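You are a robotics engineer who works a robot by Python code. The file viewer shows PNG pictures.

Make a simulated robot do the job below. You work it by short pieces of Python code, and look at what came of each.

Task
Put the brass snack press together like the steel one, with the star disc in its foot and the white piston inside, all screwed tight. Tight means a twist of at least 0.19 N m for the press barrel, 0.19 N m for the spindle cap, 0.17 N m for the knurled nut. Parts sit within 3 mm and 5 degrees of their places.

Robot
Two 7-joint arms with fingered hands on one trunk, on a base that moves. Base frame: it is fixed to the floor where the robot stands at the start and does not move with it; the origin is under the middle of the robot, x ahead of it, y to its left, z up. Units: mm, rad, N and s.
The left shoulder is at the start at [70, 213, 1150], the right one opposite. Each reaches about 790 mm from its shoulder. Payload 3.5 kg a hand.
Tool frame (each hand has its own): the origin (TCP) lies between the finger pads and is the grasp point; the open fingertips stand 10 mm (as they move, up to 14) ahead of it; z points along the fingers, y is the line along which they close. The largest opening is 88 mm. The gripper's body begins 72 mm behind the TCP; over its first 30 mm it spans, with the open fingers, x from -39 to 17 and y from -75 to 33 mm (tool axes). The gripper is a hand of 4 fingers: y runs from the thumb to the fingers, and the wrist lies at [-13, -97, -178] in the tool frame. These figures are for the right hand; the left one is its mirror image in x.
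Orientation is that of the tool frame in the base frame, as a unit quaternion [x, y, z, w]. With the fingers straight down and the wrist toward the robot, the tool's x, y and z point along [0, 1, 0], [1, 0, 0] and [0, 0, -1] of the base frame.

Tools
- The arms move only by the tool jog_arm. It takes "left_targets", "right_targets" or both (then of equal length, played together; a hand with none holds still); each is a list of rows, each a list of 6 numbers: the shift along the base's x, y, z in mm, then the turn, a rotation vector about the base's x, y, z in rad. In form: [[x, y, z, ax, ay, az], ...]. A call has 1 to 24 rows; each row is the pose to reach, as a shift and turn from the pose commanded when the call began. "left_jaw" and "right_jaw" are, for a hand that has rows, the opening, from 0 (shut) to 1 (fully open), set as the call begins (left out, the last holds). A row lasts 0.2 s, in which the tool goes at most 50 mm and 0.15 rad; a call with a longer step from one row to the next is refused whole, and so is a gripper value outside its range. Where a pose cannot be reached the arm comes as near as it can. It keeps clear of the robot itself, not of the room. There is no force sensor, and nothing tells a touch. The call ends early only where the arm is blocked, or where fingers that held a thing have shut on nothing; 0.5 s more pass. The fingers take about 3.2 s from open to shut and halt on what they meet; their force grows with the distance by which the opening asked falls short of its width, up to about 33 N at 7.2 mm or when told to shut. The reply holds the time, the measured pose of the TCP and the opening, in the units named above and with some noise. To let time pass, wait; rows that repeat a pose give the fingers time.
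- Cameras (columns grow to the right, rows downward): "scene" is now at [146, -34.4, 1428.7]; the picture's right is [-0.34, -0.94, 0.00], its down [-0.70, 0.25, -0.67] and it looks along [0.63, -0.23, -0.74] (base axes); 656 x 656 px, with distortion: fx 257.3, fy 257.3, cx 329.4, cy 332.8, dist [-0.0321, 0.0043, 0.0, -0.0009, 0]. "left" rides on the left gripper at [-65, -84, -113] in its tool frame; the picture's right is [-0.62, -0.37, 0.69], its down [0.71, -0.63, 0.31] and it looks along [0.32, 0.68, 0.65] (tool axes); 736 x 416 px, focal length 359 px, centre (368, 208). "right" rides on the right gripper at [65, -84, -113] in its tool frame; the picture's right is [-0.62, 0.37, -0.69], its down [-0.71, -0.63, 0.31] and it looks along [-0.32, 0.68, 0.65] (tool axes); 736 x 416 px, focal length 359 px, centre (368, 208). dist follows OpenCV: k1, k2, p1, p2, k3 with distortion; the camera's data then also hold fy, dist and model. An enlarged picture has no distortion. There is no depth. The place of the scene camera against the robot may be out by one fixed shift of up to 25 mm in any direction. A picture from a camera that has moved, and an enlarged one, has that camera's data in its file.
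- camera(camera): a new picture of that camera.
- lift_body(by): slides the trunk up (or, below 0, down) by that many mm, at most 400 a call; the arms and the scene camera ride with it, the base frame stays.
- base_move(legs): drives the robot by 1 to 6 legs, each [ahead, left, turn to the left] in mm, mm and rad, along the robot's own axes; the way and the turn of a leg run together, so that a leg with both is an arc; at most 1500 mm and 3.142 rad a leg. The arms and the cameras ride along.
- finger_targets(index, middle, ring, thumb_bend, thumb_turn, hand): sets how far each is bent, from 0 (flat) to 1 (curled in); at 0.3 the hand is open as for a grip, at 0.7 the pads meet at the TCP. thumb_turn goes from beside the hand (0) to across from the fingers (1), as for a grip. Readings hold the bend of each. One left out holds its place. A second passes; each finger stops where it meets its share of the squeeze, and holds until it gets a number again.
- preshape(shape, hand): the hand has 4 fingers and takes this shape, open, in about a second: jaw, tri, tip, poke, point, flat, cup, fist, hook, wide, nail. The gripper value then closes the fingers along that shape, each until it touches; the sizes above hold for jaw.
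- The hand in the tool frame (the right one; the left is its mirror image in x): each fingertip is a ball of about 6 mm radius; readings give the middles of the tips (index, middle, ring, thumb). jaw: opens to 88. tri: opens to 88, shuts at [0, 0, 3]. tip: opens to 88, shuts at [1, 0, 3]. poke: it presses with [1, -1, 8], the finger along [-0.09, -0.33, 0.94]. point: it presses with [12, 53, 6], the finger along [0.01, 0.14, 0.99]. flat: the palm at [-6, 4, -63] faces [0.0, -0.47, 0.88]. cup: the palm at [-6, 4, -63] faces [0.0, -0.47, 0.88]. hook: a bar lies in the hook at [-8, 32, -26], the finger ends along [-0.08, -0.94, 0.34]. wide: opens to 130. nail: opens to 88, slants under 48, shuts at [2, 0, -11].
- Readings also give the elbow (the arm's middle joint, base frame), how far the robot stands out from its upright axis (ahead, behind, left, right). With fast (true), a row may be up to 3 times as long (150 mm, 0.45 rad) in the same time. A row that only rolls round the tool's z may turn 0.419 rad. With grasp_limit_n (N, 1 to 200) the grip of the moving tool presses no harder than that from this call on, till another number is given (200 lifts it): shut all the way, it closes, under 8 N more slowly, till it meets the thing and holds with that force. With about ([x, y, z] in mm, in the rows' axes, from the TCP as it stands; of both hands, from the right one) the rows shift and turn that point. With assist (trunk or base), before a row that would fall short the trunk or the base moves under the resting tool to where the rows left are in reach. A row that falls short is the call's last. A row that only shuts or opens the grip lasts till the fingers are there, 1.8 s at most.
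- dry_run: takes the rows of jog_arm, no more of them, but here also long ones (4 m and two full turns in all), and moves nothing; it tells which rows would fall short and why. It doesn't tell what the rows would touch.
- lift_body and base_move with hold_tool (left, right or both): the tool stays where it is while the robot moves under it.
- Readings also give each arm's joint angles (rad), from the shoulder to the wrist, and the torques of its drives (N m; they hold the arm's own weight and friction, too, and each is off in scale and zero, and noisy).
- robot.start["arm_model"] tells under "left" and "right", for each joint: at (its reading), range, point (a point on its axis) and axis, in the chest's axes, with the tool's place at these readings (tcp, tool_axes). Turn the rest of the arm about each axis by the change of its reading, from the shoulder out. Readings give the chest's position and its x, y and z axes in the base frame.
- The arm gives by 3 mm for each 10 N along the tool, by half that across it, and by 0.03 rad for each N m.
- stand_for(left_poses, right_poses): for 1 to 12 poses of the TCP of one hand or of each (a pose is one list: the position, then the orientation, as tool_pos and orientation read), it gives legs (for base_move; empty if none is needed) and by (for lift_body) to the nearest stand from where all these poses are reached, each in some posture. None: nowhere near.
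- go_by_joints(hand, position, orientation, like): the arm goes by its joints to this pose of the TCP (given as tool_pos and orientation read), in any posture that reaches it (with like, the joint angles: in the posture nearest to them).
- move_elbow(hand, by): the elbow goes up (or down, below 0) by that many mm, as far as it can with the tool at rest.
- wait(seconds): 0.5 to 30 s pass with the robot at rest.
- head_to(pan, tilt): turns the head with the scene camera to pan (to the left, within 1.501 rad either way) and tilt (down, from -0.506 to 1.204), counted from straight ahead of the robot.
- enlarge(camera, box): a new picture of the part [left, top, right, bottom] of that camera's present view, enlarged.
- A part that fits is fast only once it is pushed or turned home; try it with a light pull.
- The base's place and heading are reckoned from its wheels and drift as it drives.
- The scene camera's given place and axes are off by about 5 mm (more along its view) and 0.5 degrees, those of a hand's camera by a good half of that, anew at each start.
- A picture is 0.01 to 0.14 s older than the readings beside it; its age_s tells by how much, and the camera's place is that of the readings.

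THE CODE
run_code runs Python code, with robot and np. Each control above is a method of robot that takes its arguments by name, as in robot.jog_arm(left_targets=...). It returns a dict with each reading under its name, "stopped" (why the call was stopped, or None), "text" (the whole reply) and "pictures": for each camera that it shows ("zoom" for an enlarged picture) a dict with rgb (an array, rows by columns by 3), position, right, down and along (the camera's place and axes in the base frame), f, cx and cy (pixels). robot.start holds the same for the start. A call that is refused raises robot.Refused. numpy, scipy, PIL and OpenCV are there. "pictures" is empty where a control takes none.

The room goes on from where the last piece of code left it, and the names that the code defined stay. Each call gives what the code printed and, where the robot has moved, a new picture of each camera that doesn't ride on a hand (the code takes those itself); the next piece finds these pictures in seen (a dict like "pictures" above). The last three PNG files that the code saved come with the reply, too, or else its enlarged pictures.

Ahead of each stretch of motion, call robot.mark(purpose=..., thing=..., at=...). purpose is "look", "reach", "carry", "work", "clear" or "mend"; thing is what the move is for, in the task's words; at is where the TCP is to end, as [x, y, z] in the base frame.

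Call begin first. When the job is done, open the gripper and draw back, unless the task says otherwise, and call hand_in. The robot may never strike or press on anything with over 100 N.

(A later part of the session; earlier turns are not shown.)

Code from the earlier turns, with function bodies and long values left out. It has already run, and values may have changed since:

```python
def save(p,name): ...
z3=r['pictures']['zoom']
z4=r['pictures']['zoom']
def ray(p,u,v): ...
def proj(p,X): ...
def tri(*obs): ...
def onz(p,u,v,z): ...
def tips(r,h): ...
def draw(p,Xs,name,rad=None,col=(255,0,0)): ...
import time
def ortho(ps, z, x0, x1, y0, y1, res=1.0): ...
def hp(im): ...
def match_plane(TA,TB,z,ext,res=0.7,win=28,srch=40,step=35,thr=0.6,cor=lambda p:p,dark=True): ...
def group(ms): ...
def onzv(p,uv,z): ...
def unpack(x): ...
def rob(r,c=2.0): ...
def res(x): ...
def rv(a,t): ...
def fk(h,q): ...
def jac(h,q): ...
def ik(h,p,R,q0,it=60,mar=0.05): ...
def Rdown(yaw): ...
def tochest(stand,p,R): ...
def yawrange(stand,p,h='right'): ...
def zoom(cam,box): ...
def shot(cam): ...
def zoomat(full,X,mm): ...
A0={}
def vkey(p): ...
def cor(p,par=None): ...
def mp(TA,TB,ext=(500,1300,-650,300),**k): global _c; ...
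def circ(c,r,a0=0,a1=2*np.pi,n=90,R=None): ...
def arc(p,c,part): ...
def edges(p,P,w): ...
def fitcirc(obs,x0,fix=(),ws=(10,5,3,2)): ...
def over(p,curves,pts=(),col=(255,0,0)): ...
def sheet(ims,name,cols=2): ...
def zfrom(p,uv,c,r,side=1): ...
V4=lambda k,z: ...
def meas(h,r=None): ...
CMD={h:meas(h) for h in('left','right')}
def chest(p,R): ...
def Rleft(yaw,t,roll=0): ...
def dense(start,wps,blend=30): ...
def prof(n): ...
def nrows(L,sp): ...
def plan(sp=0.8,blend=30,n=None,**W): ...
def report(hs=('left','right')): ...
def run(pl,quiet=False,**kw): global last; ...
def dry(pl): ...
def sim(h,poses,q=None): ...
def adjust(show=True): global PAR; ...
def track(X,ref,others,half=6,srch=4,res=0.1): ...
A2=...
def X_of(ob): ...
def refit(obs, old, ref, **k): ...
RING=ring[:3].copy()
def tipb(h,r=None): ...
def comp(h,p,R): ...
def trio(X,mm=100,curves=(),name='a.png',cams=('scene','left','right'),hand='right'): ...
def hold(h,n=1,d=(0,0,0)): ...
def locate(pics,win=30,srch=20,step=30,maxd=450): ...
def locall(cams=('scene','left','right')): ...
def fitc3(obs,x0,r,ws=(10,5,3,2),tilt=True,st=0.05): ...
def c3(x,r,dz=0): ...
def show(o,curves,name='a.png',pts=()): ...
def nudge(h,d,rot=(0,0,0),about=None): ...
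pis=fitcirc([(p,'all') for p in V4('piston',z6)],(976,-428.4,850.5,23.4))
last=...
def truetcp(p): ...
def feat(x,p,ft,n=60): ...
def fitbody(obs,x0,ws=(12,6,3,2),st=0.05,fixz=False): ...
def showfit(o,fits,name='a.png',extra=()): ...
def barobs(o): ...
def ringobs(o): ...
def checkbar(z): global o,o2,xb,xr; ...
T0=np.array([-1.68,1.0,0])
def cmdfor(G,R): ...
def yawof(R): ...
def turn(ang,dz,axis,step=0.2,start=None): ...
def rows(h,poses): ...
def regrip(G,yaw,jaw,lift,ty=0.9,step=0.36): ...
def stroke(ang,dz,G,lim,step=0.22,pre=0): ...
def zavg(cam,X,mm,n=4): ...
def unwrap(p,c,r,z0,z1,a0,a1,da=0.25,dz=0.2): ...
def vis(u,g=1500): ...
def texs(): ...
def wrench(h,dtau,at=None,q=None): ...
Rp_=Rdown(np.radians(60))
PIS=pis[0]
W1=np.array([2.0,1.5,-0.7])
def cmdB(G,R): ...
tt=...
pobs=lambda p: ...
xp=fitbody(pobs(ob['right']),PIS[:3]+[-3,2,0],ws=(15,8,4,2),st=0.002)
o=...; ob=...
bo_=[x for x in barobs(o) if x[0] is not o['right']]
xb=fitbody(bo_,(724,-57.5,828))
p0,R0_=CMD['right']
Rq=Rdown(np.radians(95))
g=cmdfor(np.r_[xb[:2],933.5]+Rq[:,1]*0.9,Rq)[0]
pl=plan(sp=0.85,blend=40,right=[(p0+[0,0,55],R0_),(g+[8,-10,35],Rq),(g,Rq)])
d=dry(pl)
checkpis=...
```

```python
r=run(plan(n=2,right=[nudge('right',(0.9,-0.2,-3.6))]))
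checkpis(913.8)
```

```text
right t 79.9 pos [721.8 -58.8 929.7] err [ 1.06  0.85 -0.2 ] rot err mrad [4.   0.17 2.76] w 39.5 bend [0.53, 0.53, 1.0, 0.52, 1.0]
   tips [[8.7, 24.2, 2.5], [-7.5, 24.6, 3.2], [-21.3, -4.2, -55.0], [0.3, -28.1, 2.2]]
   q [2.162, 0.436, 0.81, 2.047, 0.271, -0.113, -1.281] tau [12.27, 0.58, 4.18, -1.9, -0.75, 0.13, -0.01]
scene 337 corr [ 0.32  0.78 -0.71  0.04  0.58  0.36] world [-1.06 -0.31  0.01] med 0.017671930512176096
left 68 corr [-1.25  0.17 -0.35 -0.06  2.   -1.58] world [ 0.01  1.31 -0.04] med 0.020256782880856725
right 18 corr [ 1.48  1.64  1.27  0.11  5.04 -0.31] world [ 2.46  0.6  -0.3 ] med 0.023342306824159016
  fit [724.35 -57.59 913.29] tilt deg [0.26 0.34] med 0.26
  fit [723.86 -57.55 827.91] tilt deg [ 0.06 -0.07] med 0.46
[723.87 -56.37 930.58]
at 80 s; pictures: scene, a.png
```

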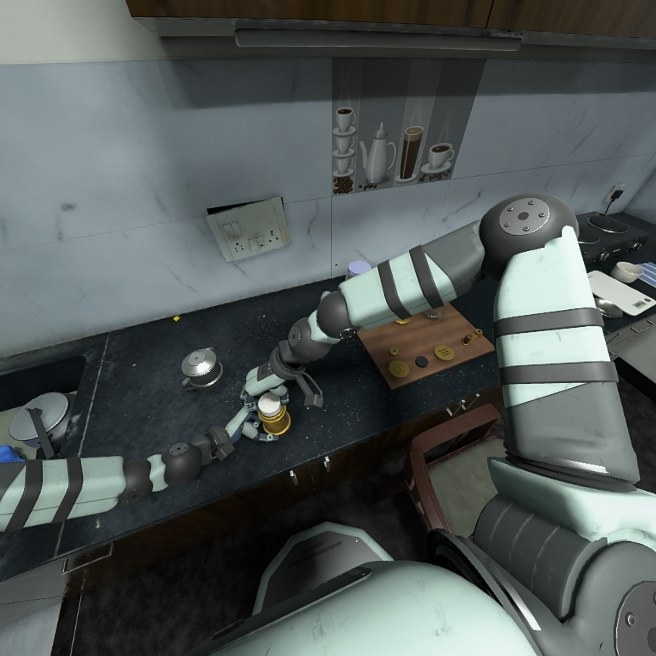

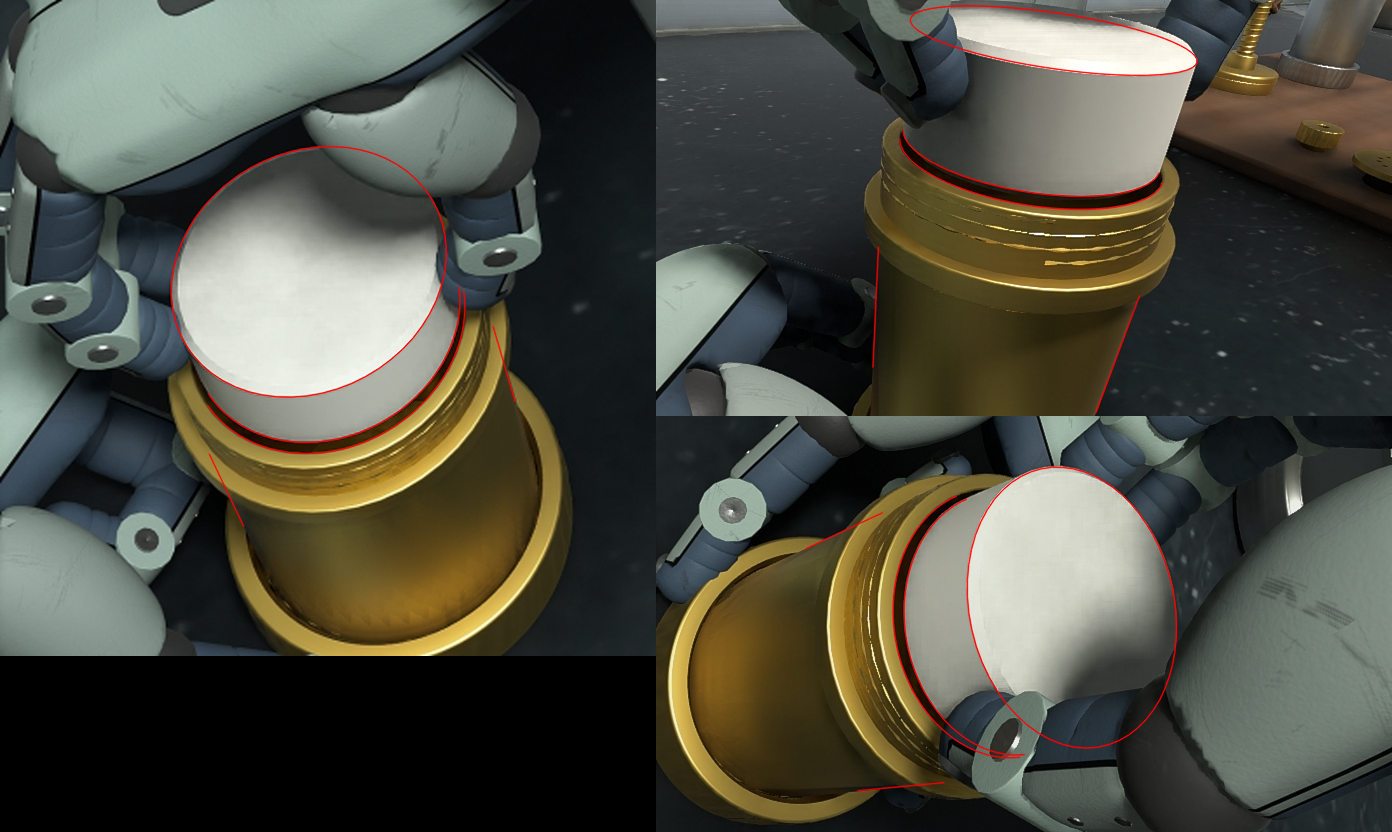

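```python
r=run(plan(n=4,right=[nudge('right',(-0.5,0,-8))]))
checkpis(905.5)
```

```text
right t 81.1 pos [720.3 -59.4 922.8] err [0.06 0.25 0.9 ] rot err mrad [ 4.08 -1.82  2.76] w 39.4 bend [0.53, 0.53, 1.0, 0.52, 1.0]
   tips [[8.7, 24.2, 2.5], [-7.5, 24.6, 3.2], [-21.3, -4.2, -55.0], [0.3, -28.1, 2.2]]
   q [2.145, 0.433, 0.801, 2.046, 0.262, -0.096, -1.292] tau [11.39, -0.32, 4.44, -2.33, -0.81, 0.19, 0.06]
scene 349 corr [ 0.37  0.85 -0.65  0.1   0.42  0.4 ] world [-1.07 -0.36 -0.08] med 0.01229022442193047
left 67 corr [-1.22  0.17 -0.35 -0.17  1.93 -1.53] world [-0.01  1.29 -0.04] med 0.01677727857027134
right 16 corr [ 2.47  3.11  1.25 -0.78  6.32 -1.44] world [ 4.16  0.18 -0.05] med 0.021478150591001353
  fit [723.52 -58.42 906.6 ] tilt deg [-0.62 -0.76] med 0.87
  fit [723.86 -57.52 827.89] tilt deg [ 0.11 -0.08] med 0.51
[722.91 -56.9  923.44]
at 81 s; pictures: scene, a.png
```

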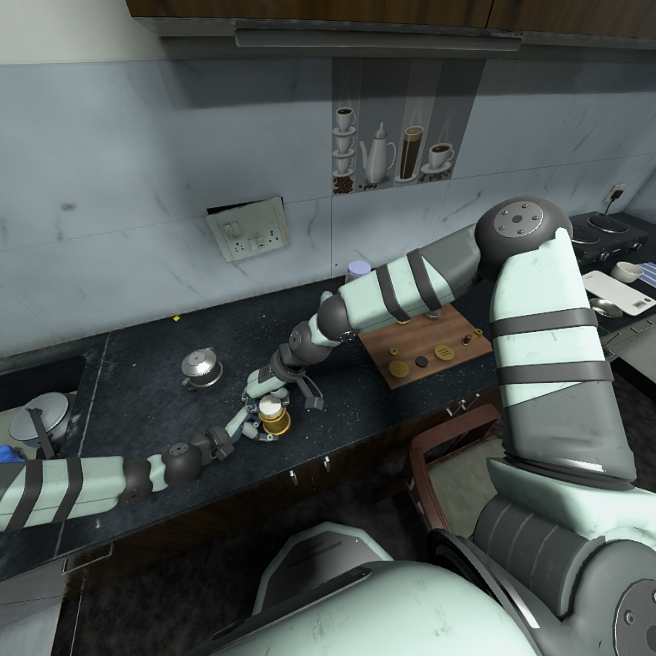

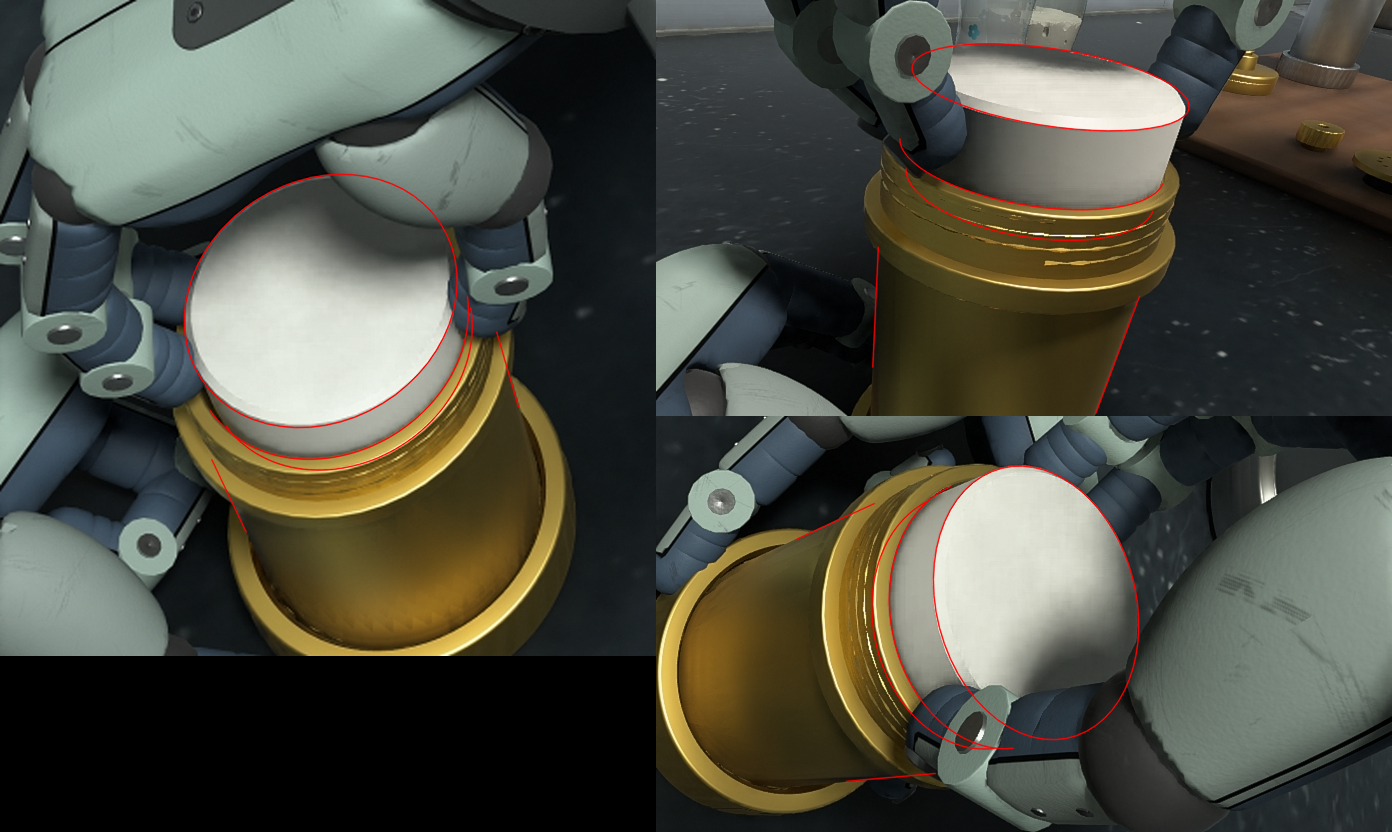

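```python
r=run(hold('right',2,(0.3,0,-1.5)),right_jaw=0.62,grasp_limit_n=200)
o=trio(np.r_[xb[:2],895],110,hand=None)
```

```text
right t 81.9 pos [720.9 -59.2 922.3] err [0.36 0.45 1.9 ] rot err mrad [ 6.08 -1.74  2.76] w 43.2 bend [0.51, 0.51, 1.0, 0.5, 1.0]
   tips [[8.5, 26.7, 3.7], [-6.9, 26.5, 3.4], [-21.3, -4.2, -55.0], [0.1, -30.0, 1.4]]
   q [2.142, 0.435, 0.798, 2.044, 0.258, -0.096, -1.299] tau [10.94, 0.33, 3.66, -2.19, -0.46, 0.18, -0.01]
at 82 s; pictures: scene, a.png
```

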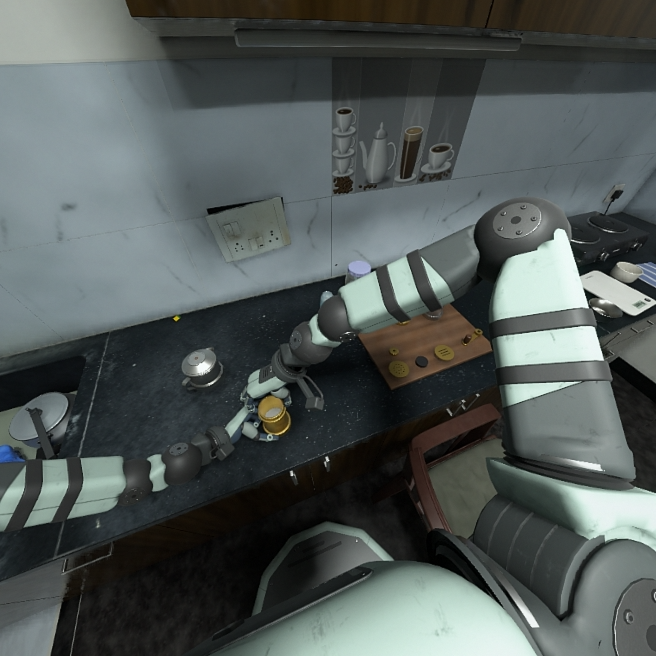

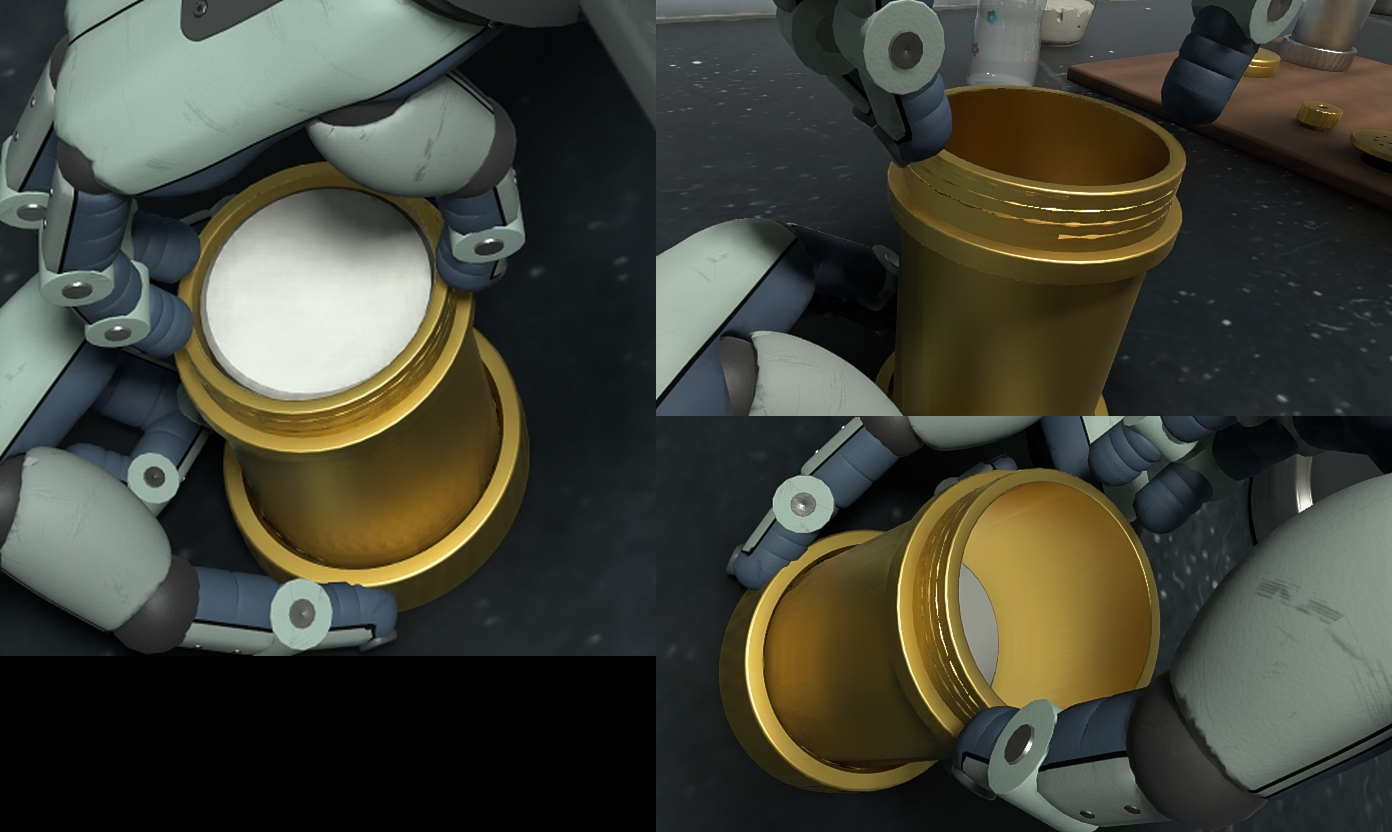

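```python
print([o[c]['age_s'] for c in ('scene','left','right')])
time.sleep(1.0)
o=trio(np.r_[xb[:2],895],110,hand=None); print([o[c]['age_s'] for c in ('scene','left','right')])
```

```text
[0.041, 0.037, 0.024]
[0.02, 0.037, 0.024]
at 82 s; pictures: a.png
```

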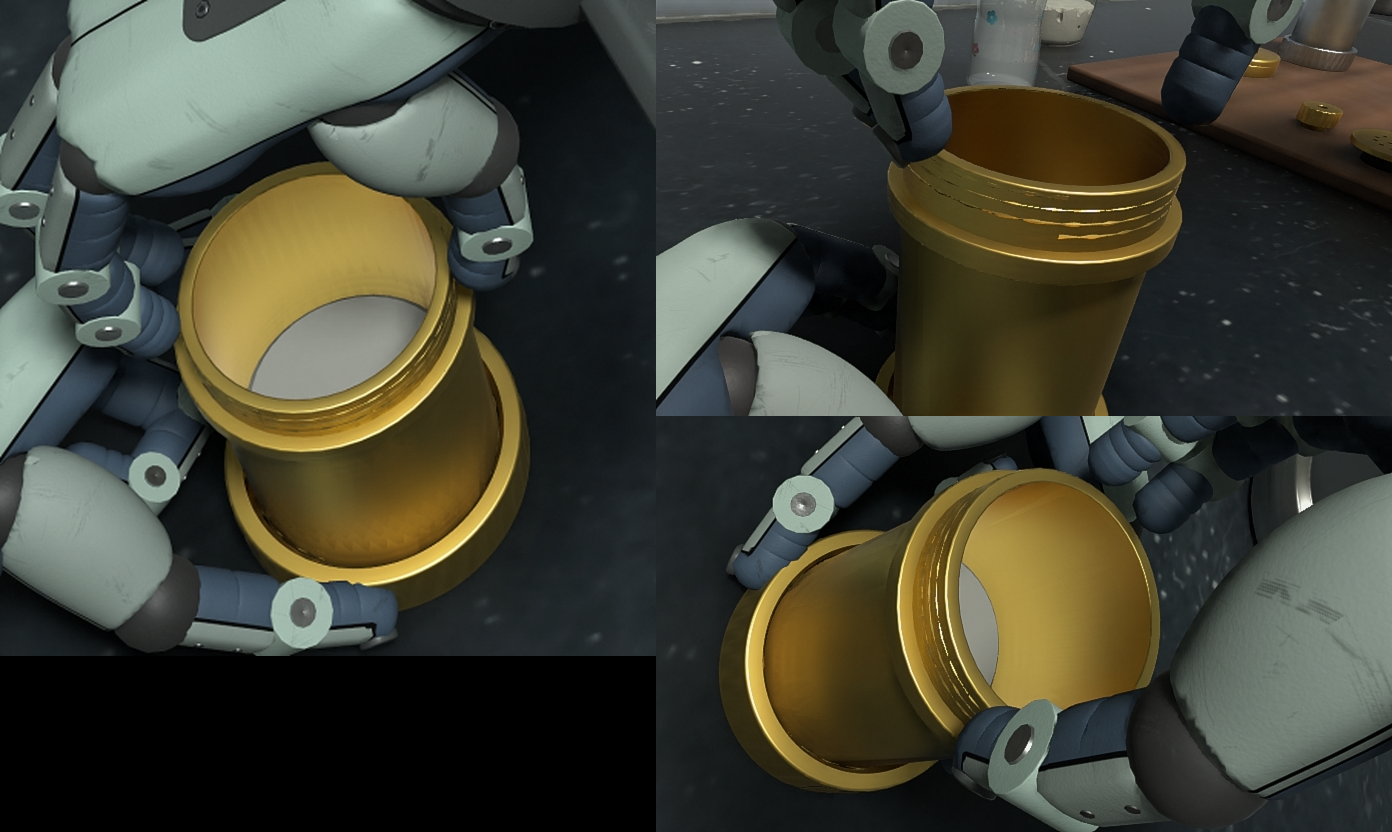

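```python
locall()
po=[(o['scene'],('c',17.6,23.34,(np.pi-0.8,np.pi+0.8))),(o['right'],('c',17.6,23.34,(np.pi-0.6,np.pi+0.6)))]
for z in (826,828,830,832): print(z,proj(cor(o['scene']),feat(np.r_[xb[:2],z,0,0],cor(o['scene']),po[0][1],3))[1],proj(cor(o['right']),feat(np.r_[xb[:2],z,0,0],cor(o['right']),po[1][1],3))[1]+[656,416])
showfit(o,[(po,np.r_[xb[:2],828.5,0,0])])
SPH=[((0,25,0),16),((0,-25,0),14),((0,32,-30),20),((0,-35,-35),16),((-10,5,-75),32),((-10,-35,-95),36),((-13,-62,-130),42),((-13,-97,-178),42),((72,-92,-120),22),((40,-85,-135),15)]
OBS={'steel':((1085,-524),33,930),'steelsp':((1085,-524),13,1018),'bottle':((1045,-180),28,965),'jar':((1205,-285),48,950),'kettle':((865,155),50,930)}
sk=tri((cor(z3),511,58),(cor(A0['r_steel']),668,237)); print('steel knob',sk); OBS['steelknob']=(tuple(sk[0][:2]),10,sk[0][2]+4)
def clear(poses,obs=OBS,extra=()):
    out={}
    for k,(c,r,zt) in obs.items():
        out[k]=int(min(np.hypot(max(np.hypot(*((p+R@s)[:2]-c))-r,0),max((p+R@s)[2]-zt,0))-rs for p,R in poses for s,rs in list(SPH)+list(extra)))
    return out
CAP=np.r_[1062.4,-415.7,832.2]
colr=fitcirc([(p,'far') for p in V4('cap',z4)+[A2['r_cap']]],(*CAP[:2],905.8,9),ws=(6,3,2)); print('collar top',colr); CAP[:2]=colr[0][:2]
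Rc_=Rdown(np.radians(28)); g=cmdB(np.r_[CAP[:2],colr[0][2]+0.8+3],Rc_)[0]; p0,R0_=CMD['right']
pl=plan(sp=0.85,blend=35,right=[(p0+[0,0,35],R0_),(g+[-6,6,60],Rc_),(g+[0,0,35],Rc_),(g,Rc_)]); print(len(pl['right']),clear(pl['right'])); dry(pl)
```

```text
scene 350 corr [ 0.4   0.83 -0.65  0.08  0.32  0.47] world [-1.05 -0.38 -0.07] med 0.016130461966300507
left 67 corr [-1.16  0.25 -0.35  0.21  1.85 -1.4 ] world [-0.07  1.23 -0.09] med 0.0182651881425653
right 20 corr [ 2.02  2.41  1.38 -0.18  2.14  1.53] world [ 3.4   0.47 -0.23] med 0.02383085401837708
826 [333.41 335.47] [965.45 627.15]
828 [331.9  331.52] [969.61 625.97]
830 [330.39 327.56] [973.81 624.77]
832 [328.87 323.58] [978.06 623.57]
steel knob (array([1056.03, -579.17, 1022.63]), [0.1, 0.1])
collar top (array([1062.57, -415.66,  906.07,    9.01]), 0.45, 335)
16 {'steel': 57, 'steelsp': 48, 'bottle': 78, 'jar': 97, 'kettle': 166, 'steelknob': 79}
every row is in reach
right fingertips at the last pose, as now bent (base frame): [[1083.0, -394.0, 908.0], [1091.0, -407.0, 908.0], [1065.0, -437.0, 965.0], [1029.0, -432.0, 909.0]]
at 82 s; pictures: scene, a.png
```

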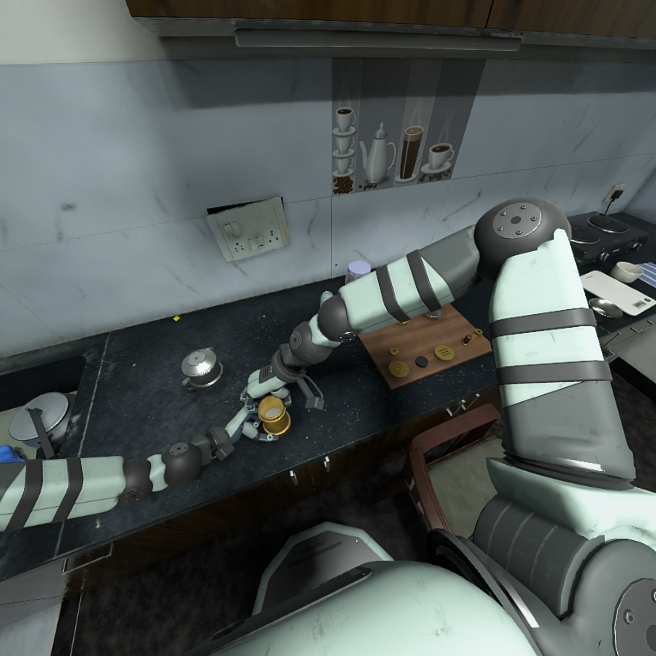

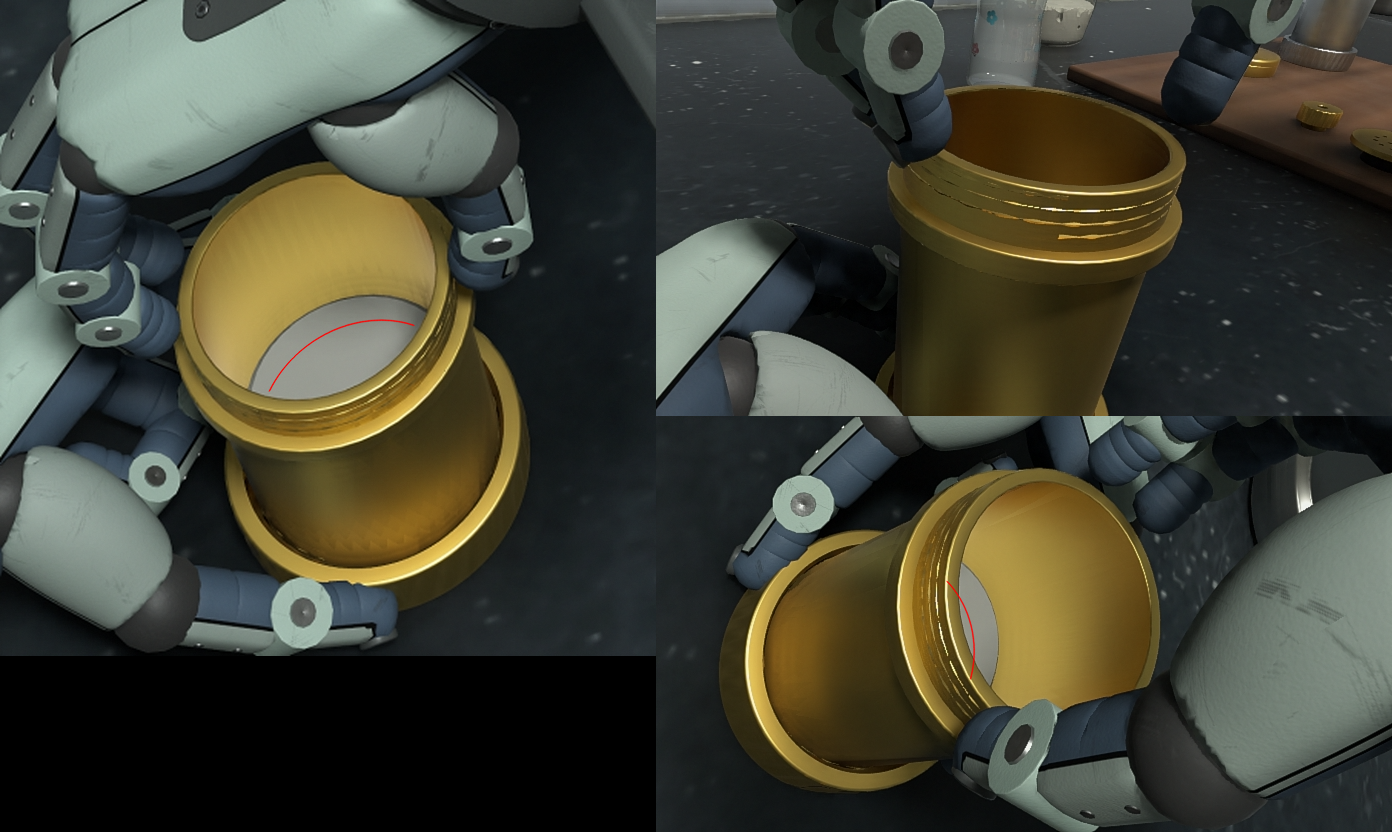

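```python
robot.mark(purpose='reach',thing='spindle cap',at=[float(v) for v in g-[0,0,3]])
r=run(pl,right_jaw=0.42)
o=trio(np.r_[xb[:2],895],110,hand=None); ob=trio(np.r_[CAP[:2],885],130,hand=None); locall()
po=[(o['scene'],('c',17.6,23.34,(np.pi-0.8,np.pi+0.8)))]
showfit(o,[(po,np.r_[xb[:2],828.5,0,0])])
tt=truetcp(ob['right']); print(tt); show(ob,[colr[0],np.r_[CAP,31.3]],'b.png',[tt])
```

```text
right t 86.3 pos [1058.2 -415.5  912.1] err [-0.7   0.64  1.53] rot err mrad [-2.74 -0.68 -0.11] w 37.7 bend [0.53, 0.53, 0.95, 0.52, 1.0]
   tips [[6.5, 24.7, 2.9], [-8.0, 24.3, 3.6], [-20.7, -5.6, -45.6], [0.1, -24.7, 1.6]]
   q [2.004, 0.841, 0.51, 1.063, 0.318, -0.415, -1.143] tau [13.36, -3.65, 3.29, -3.45, -0.56, 0.2, 0.04]
Traceback (most recent call last):
  File "code57", line 4, in <module>
    o=trio(np.r_[xb[:2],895],110,hand=None); ob=trio(np.r_[CAP[:2],885],130,hand=None); locall()
  File "code23", line 8, in trio
    f=shot(c); out[c+'_full']=f; out[c]=zoomat(f,X,mm*(1.2 if c=='scene' else 0.8))
                                        ~~~~~~^^^^^^^^^^^^^^^^^^^^^^^^^^^^^^^^^^^^^
  File "code13", line 10, in zoomat
    return zoom(full['cam'],[u-ww,v-hh,u+ww,v+hh])
  File "code13", line 3, in zoom
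    p=robot.enlarge(camera=cam,box=[float(b) for b in box])['pictures']['zoom']; p['cam']=cam; return p
      ~~~~~~~~~~~~~^^^^^^^^^^^^^^^^^^^^^^^^^^^^^^^^^^^^^^^^
Refused: 1483.2101021904818 is not a number from 0 to 736
at 86 s; pictures: scene, 568_zoom.png, 570_zoom.png
```

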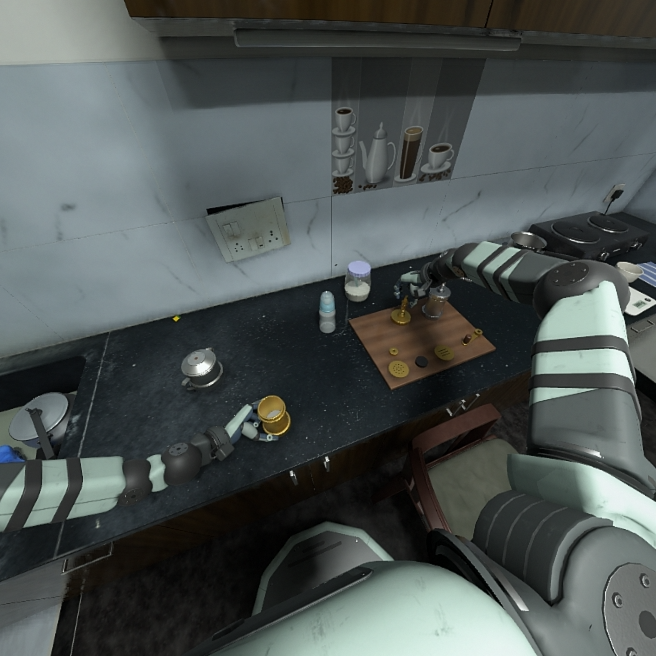

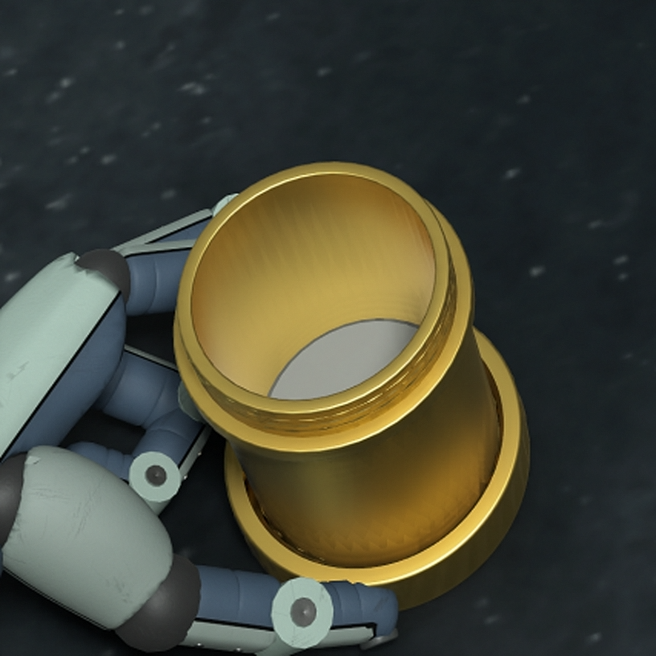

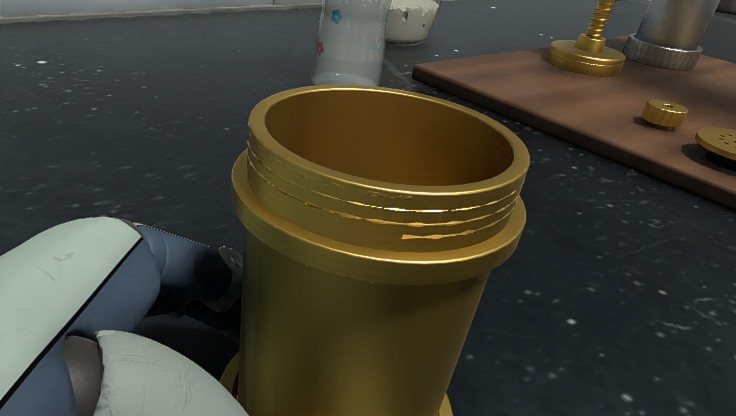

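```python
ob=trio(np.r_[CAP[:2],885],130,hand=None); locall(['scene','left']); locate([zoom('right',b) for b in ([0,0,368,208],[200,0,568,208])])
tt=truetcp(ob['right']); print(tt,colr[0]); show(ob,[colr[0],np.r_[CAP,31.3]],'b.png',[tt])
```

```text
scene 571 corr [ 0.4   0.86 -0.64  0.07  0.48  0.46] world [-1.08 -0.39 -0.1 ] med 0.017837276386233676
left 68 corr [-1.2   0.21 -0.32 -0.12  1.98 -1.5 ] world [-0.01  1.26 -0.08] med 0.014814225739373455
right too few 0
[1058.8  -413.82  912.85] [1062.57 -415.66  906.07    9.01]
at 86 s; pictures: a.png, b.png
```

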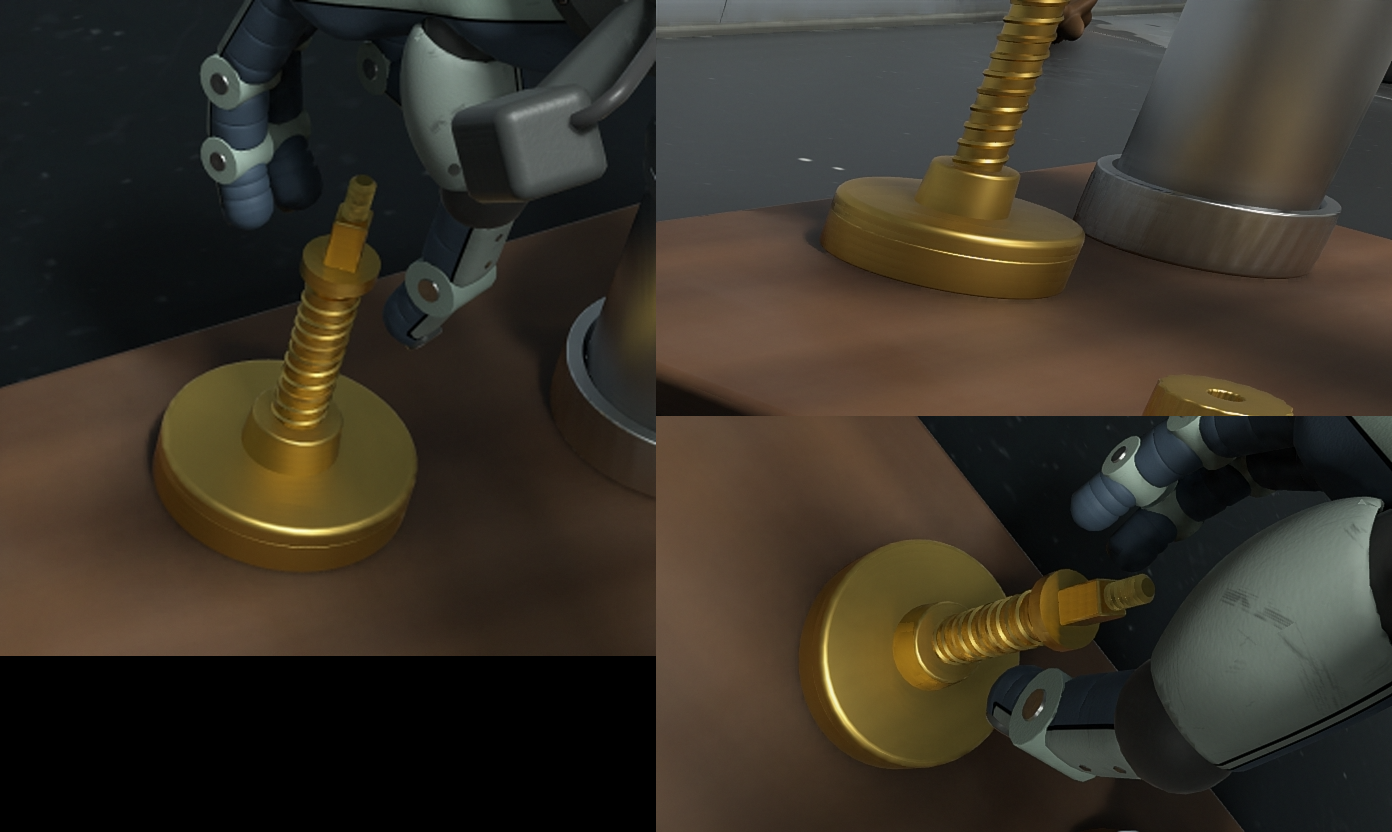

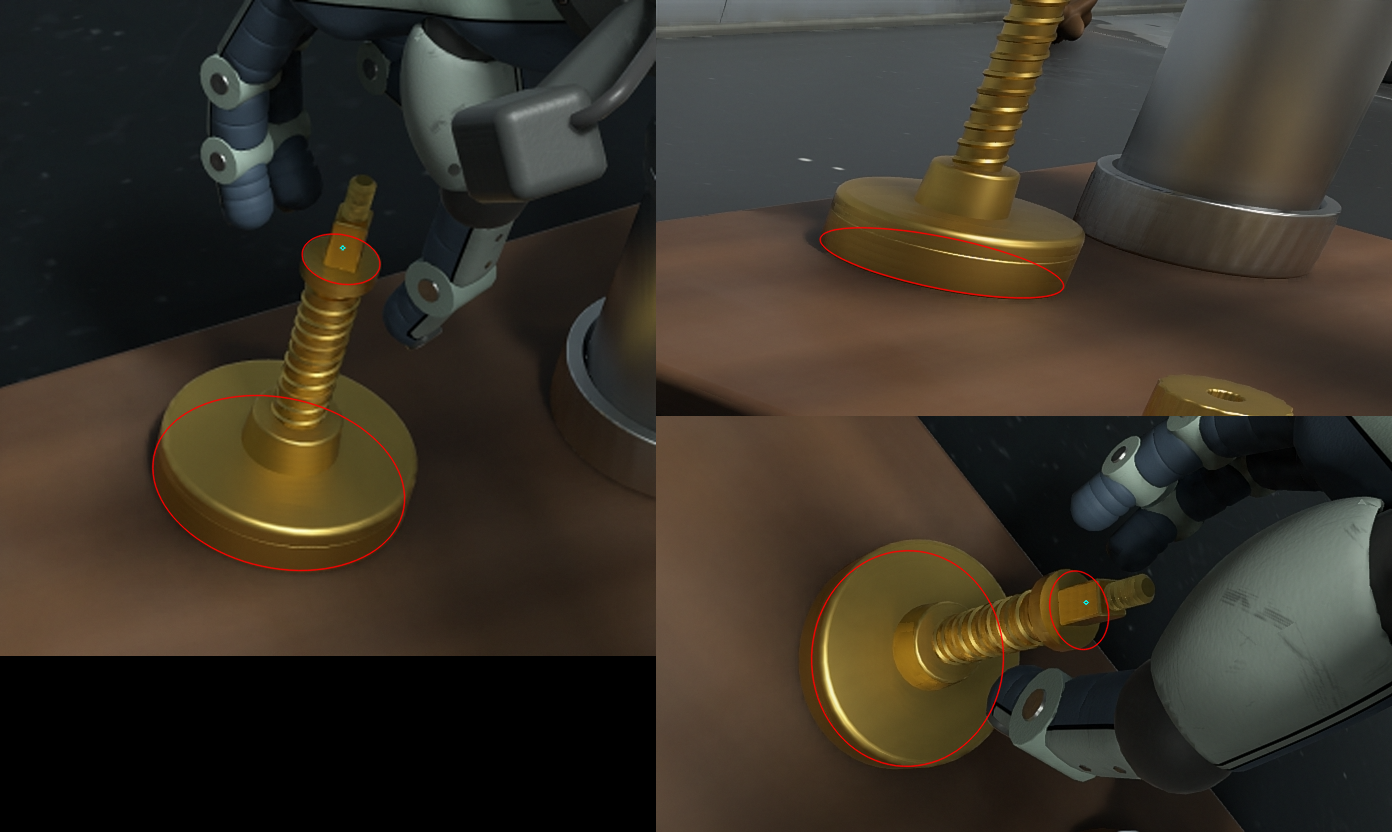

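```python
capf=[('c',0,31.3,'near'),('c',13.1,31.0,'far'),('c',73.9,9.0,'all')]
xc=fitbody([(ob['right'],f) for f in capf],CAP+[-2.5,1.5,0],ws=(12,6,3,2),st=0.002)
d=xc[:3]+[0,0,74.6]-tt; print(d); showfit(ob,[([(ob['right'],f) for f in capf],xc)],'b.png')
if np.hypot(*d[:2])<5 and -9<d[2]<-2:
    r=run(plan(n=2,right=[nudge('right',d)]),right_jaw=0,grasp_limit_n=22,quiet=True); 
    if last['right_grip_width']>17: r=run(hold('right',1))
    report(['right'])
    ob=trio(np.r_[CAP[:2],895],100,hand=None)
```

```text
fit [1058.85 -414.36  833.74] tilt deg [-0.11 -0.03] med 0.24
[ 0.05 -0.54 -4.51]
right t 87.9 pos [1058.8 -416.1  908.1] err [-0.15  0.58  2.03] rot err mrad [-2.74 -0.68 -0.11] w 11.4 bend [0.64, 0.62, 0.95, 0.65, 1.0]
   tips [[8.1, 12.0, 3.8], [-7.1, 15.8, 2.6], [-20.7, -5.6, -45.6], [0.1, -11.9, 3.2]]
   q [1.995, 0.845, 0.511, 1.063, 0.311, -0.41, -1.143] tau [13.33, -3.34, 3.04, -3.39, -0.54, 0.25, -0.01]
right t 87.9 pos [1058.8 -416.1  908.1] err [-0.15  0.58  2.03] rot err mrad [-2.74 -0.68 -0.11] w 11.4 bend [0.64, 0.62, 0.95, 0.65, 1.0]
   tips [[8.1, 12.0, 3.8], [-7.1, 15.8, 2.6], [-20.7, -5.6, -45.6], [0.1, -11.9, 3.2]]
   q [1.995, 0.845, 0.511, 1.063, 0.311, -0.41, -1.143] tau [13.33, -3.34, 3.04, -3.39, -0.54, 0.25, -0.01]
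at 88 s; pictures: scene, b.png, a.png
```

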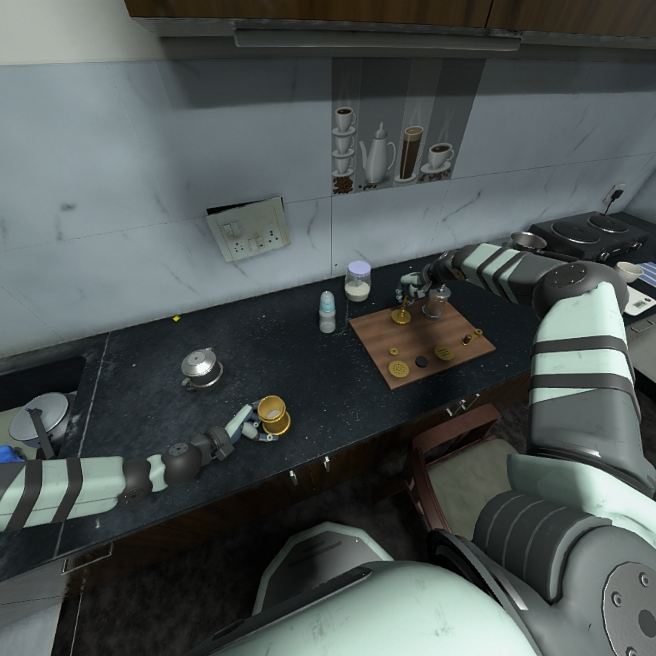

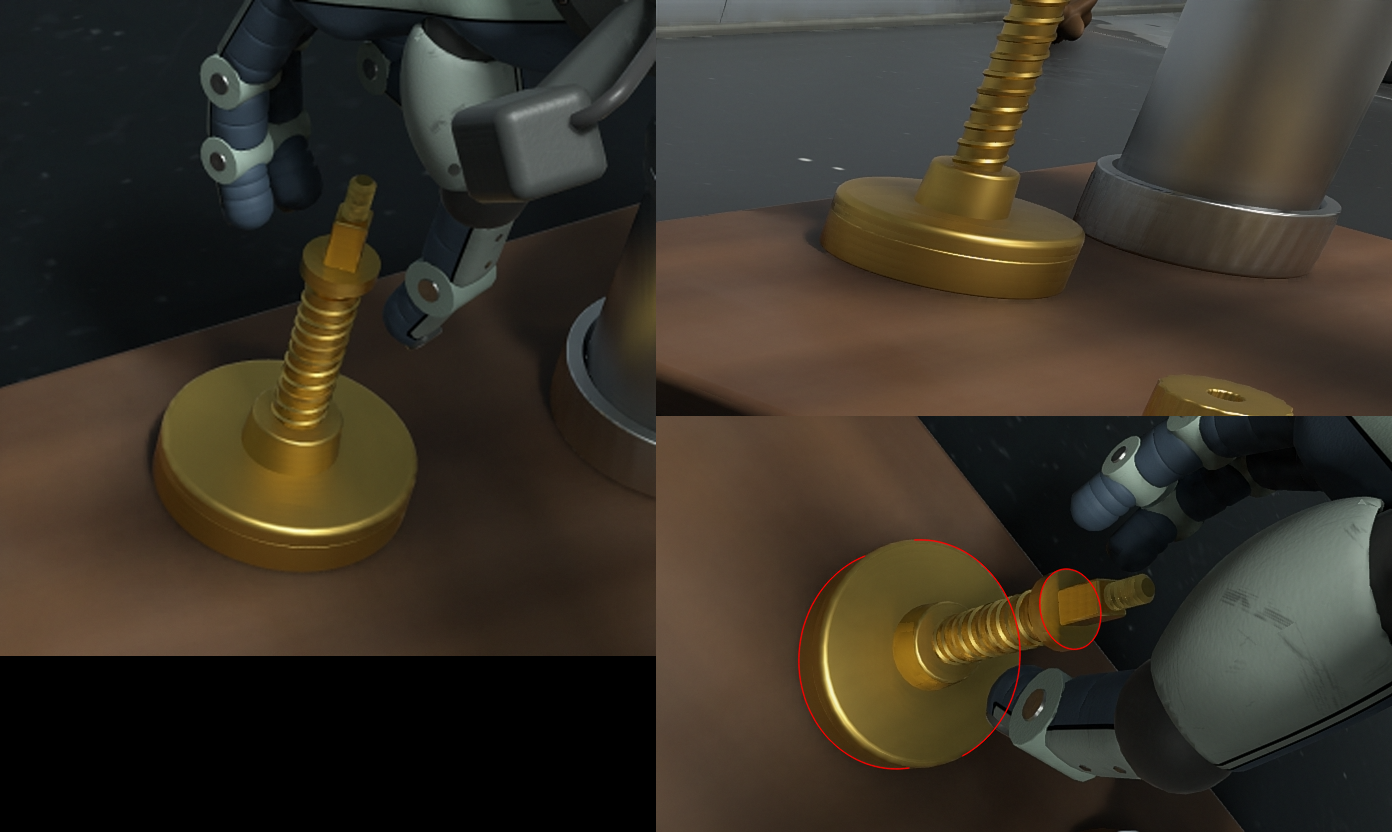

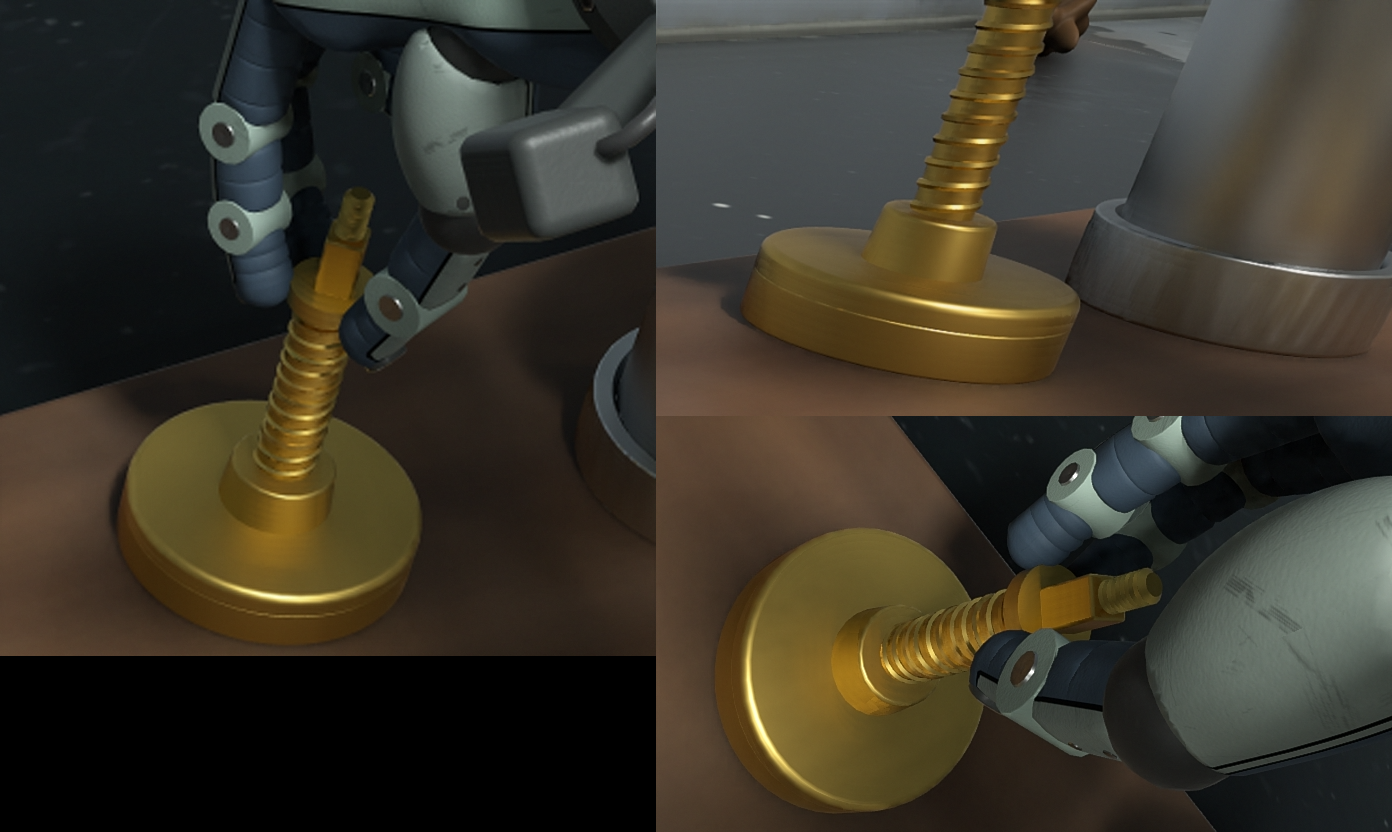

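```python
robot.mark(purpose='carry',thing='spindle cap',at=[722,-60,982])
p0,R0_=CMD['right']
r=run({'right':[(p0+[0,0,z],R0_) for z in (1,5,12,20)]})
ob=trio(np.r_[CAP[:2],900],110,hand=None); tt=truetcp(ob['right'])
xc=fitbody([(ob['right'],f) for f in capf],tt-[0,0,74.6],ws=(15,8,4,2),st=0.2); print(tt)
showfit(ob,[([(ob['right'],f) for f in capf],xc)])
```

```text
right t 89.2 pos [1060.3 -415.6  926.9] err [1.35 1.08 0.83] rot err mrad [-2.74 -0.68 -0.11] w 8.2 bend [0.71, 0.62, 1.0, 0.65, 1.0]
   tips [[8.2, 4.5, 2.2], [-6.1, 13.5, 3.5], [-21.2, -5.5, -53.9], [-0.5, -8.5, 0.9]]
   q [2.046, 0.838, 0.496, 1.068, 0.34, -0.435, -1.141] tau [13.91, -5.11, 4.06, -4.18, -0.93, 0.22, 0.04]
  fit [1057.47 -416.07  851.42] tilt deg [0.98 4.59] med 0.23
[1060.57 -415.2   926.75]
at 89 s; pictures: scene, a.png
```

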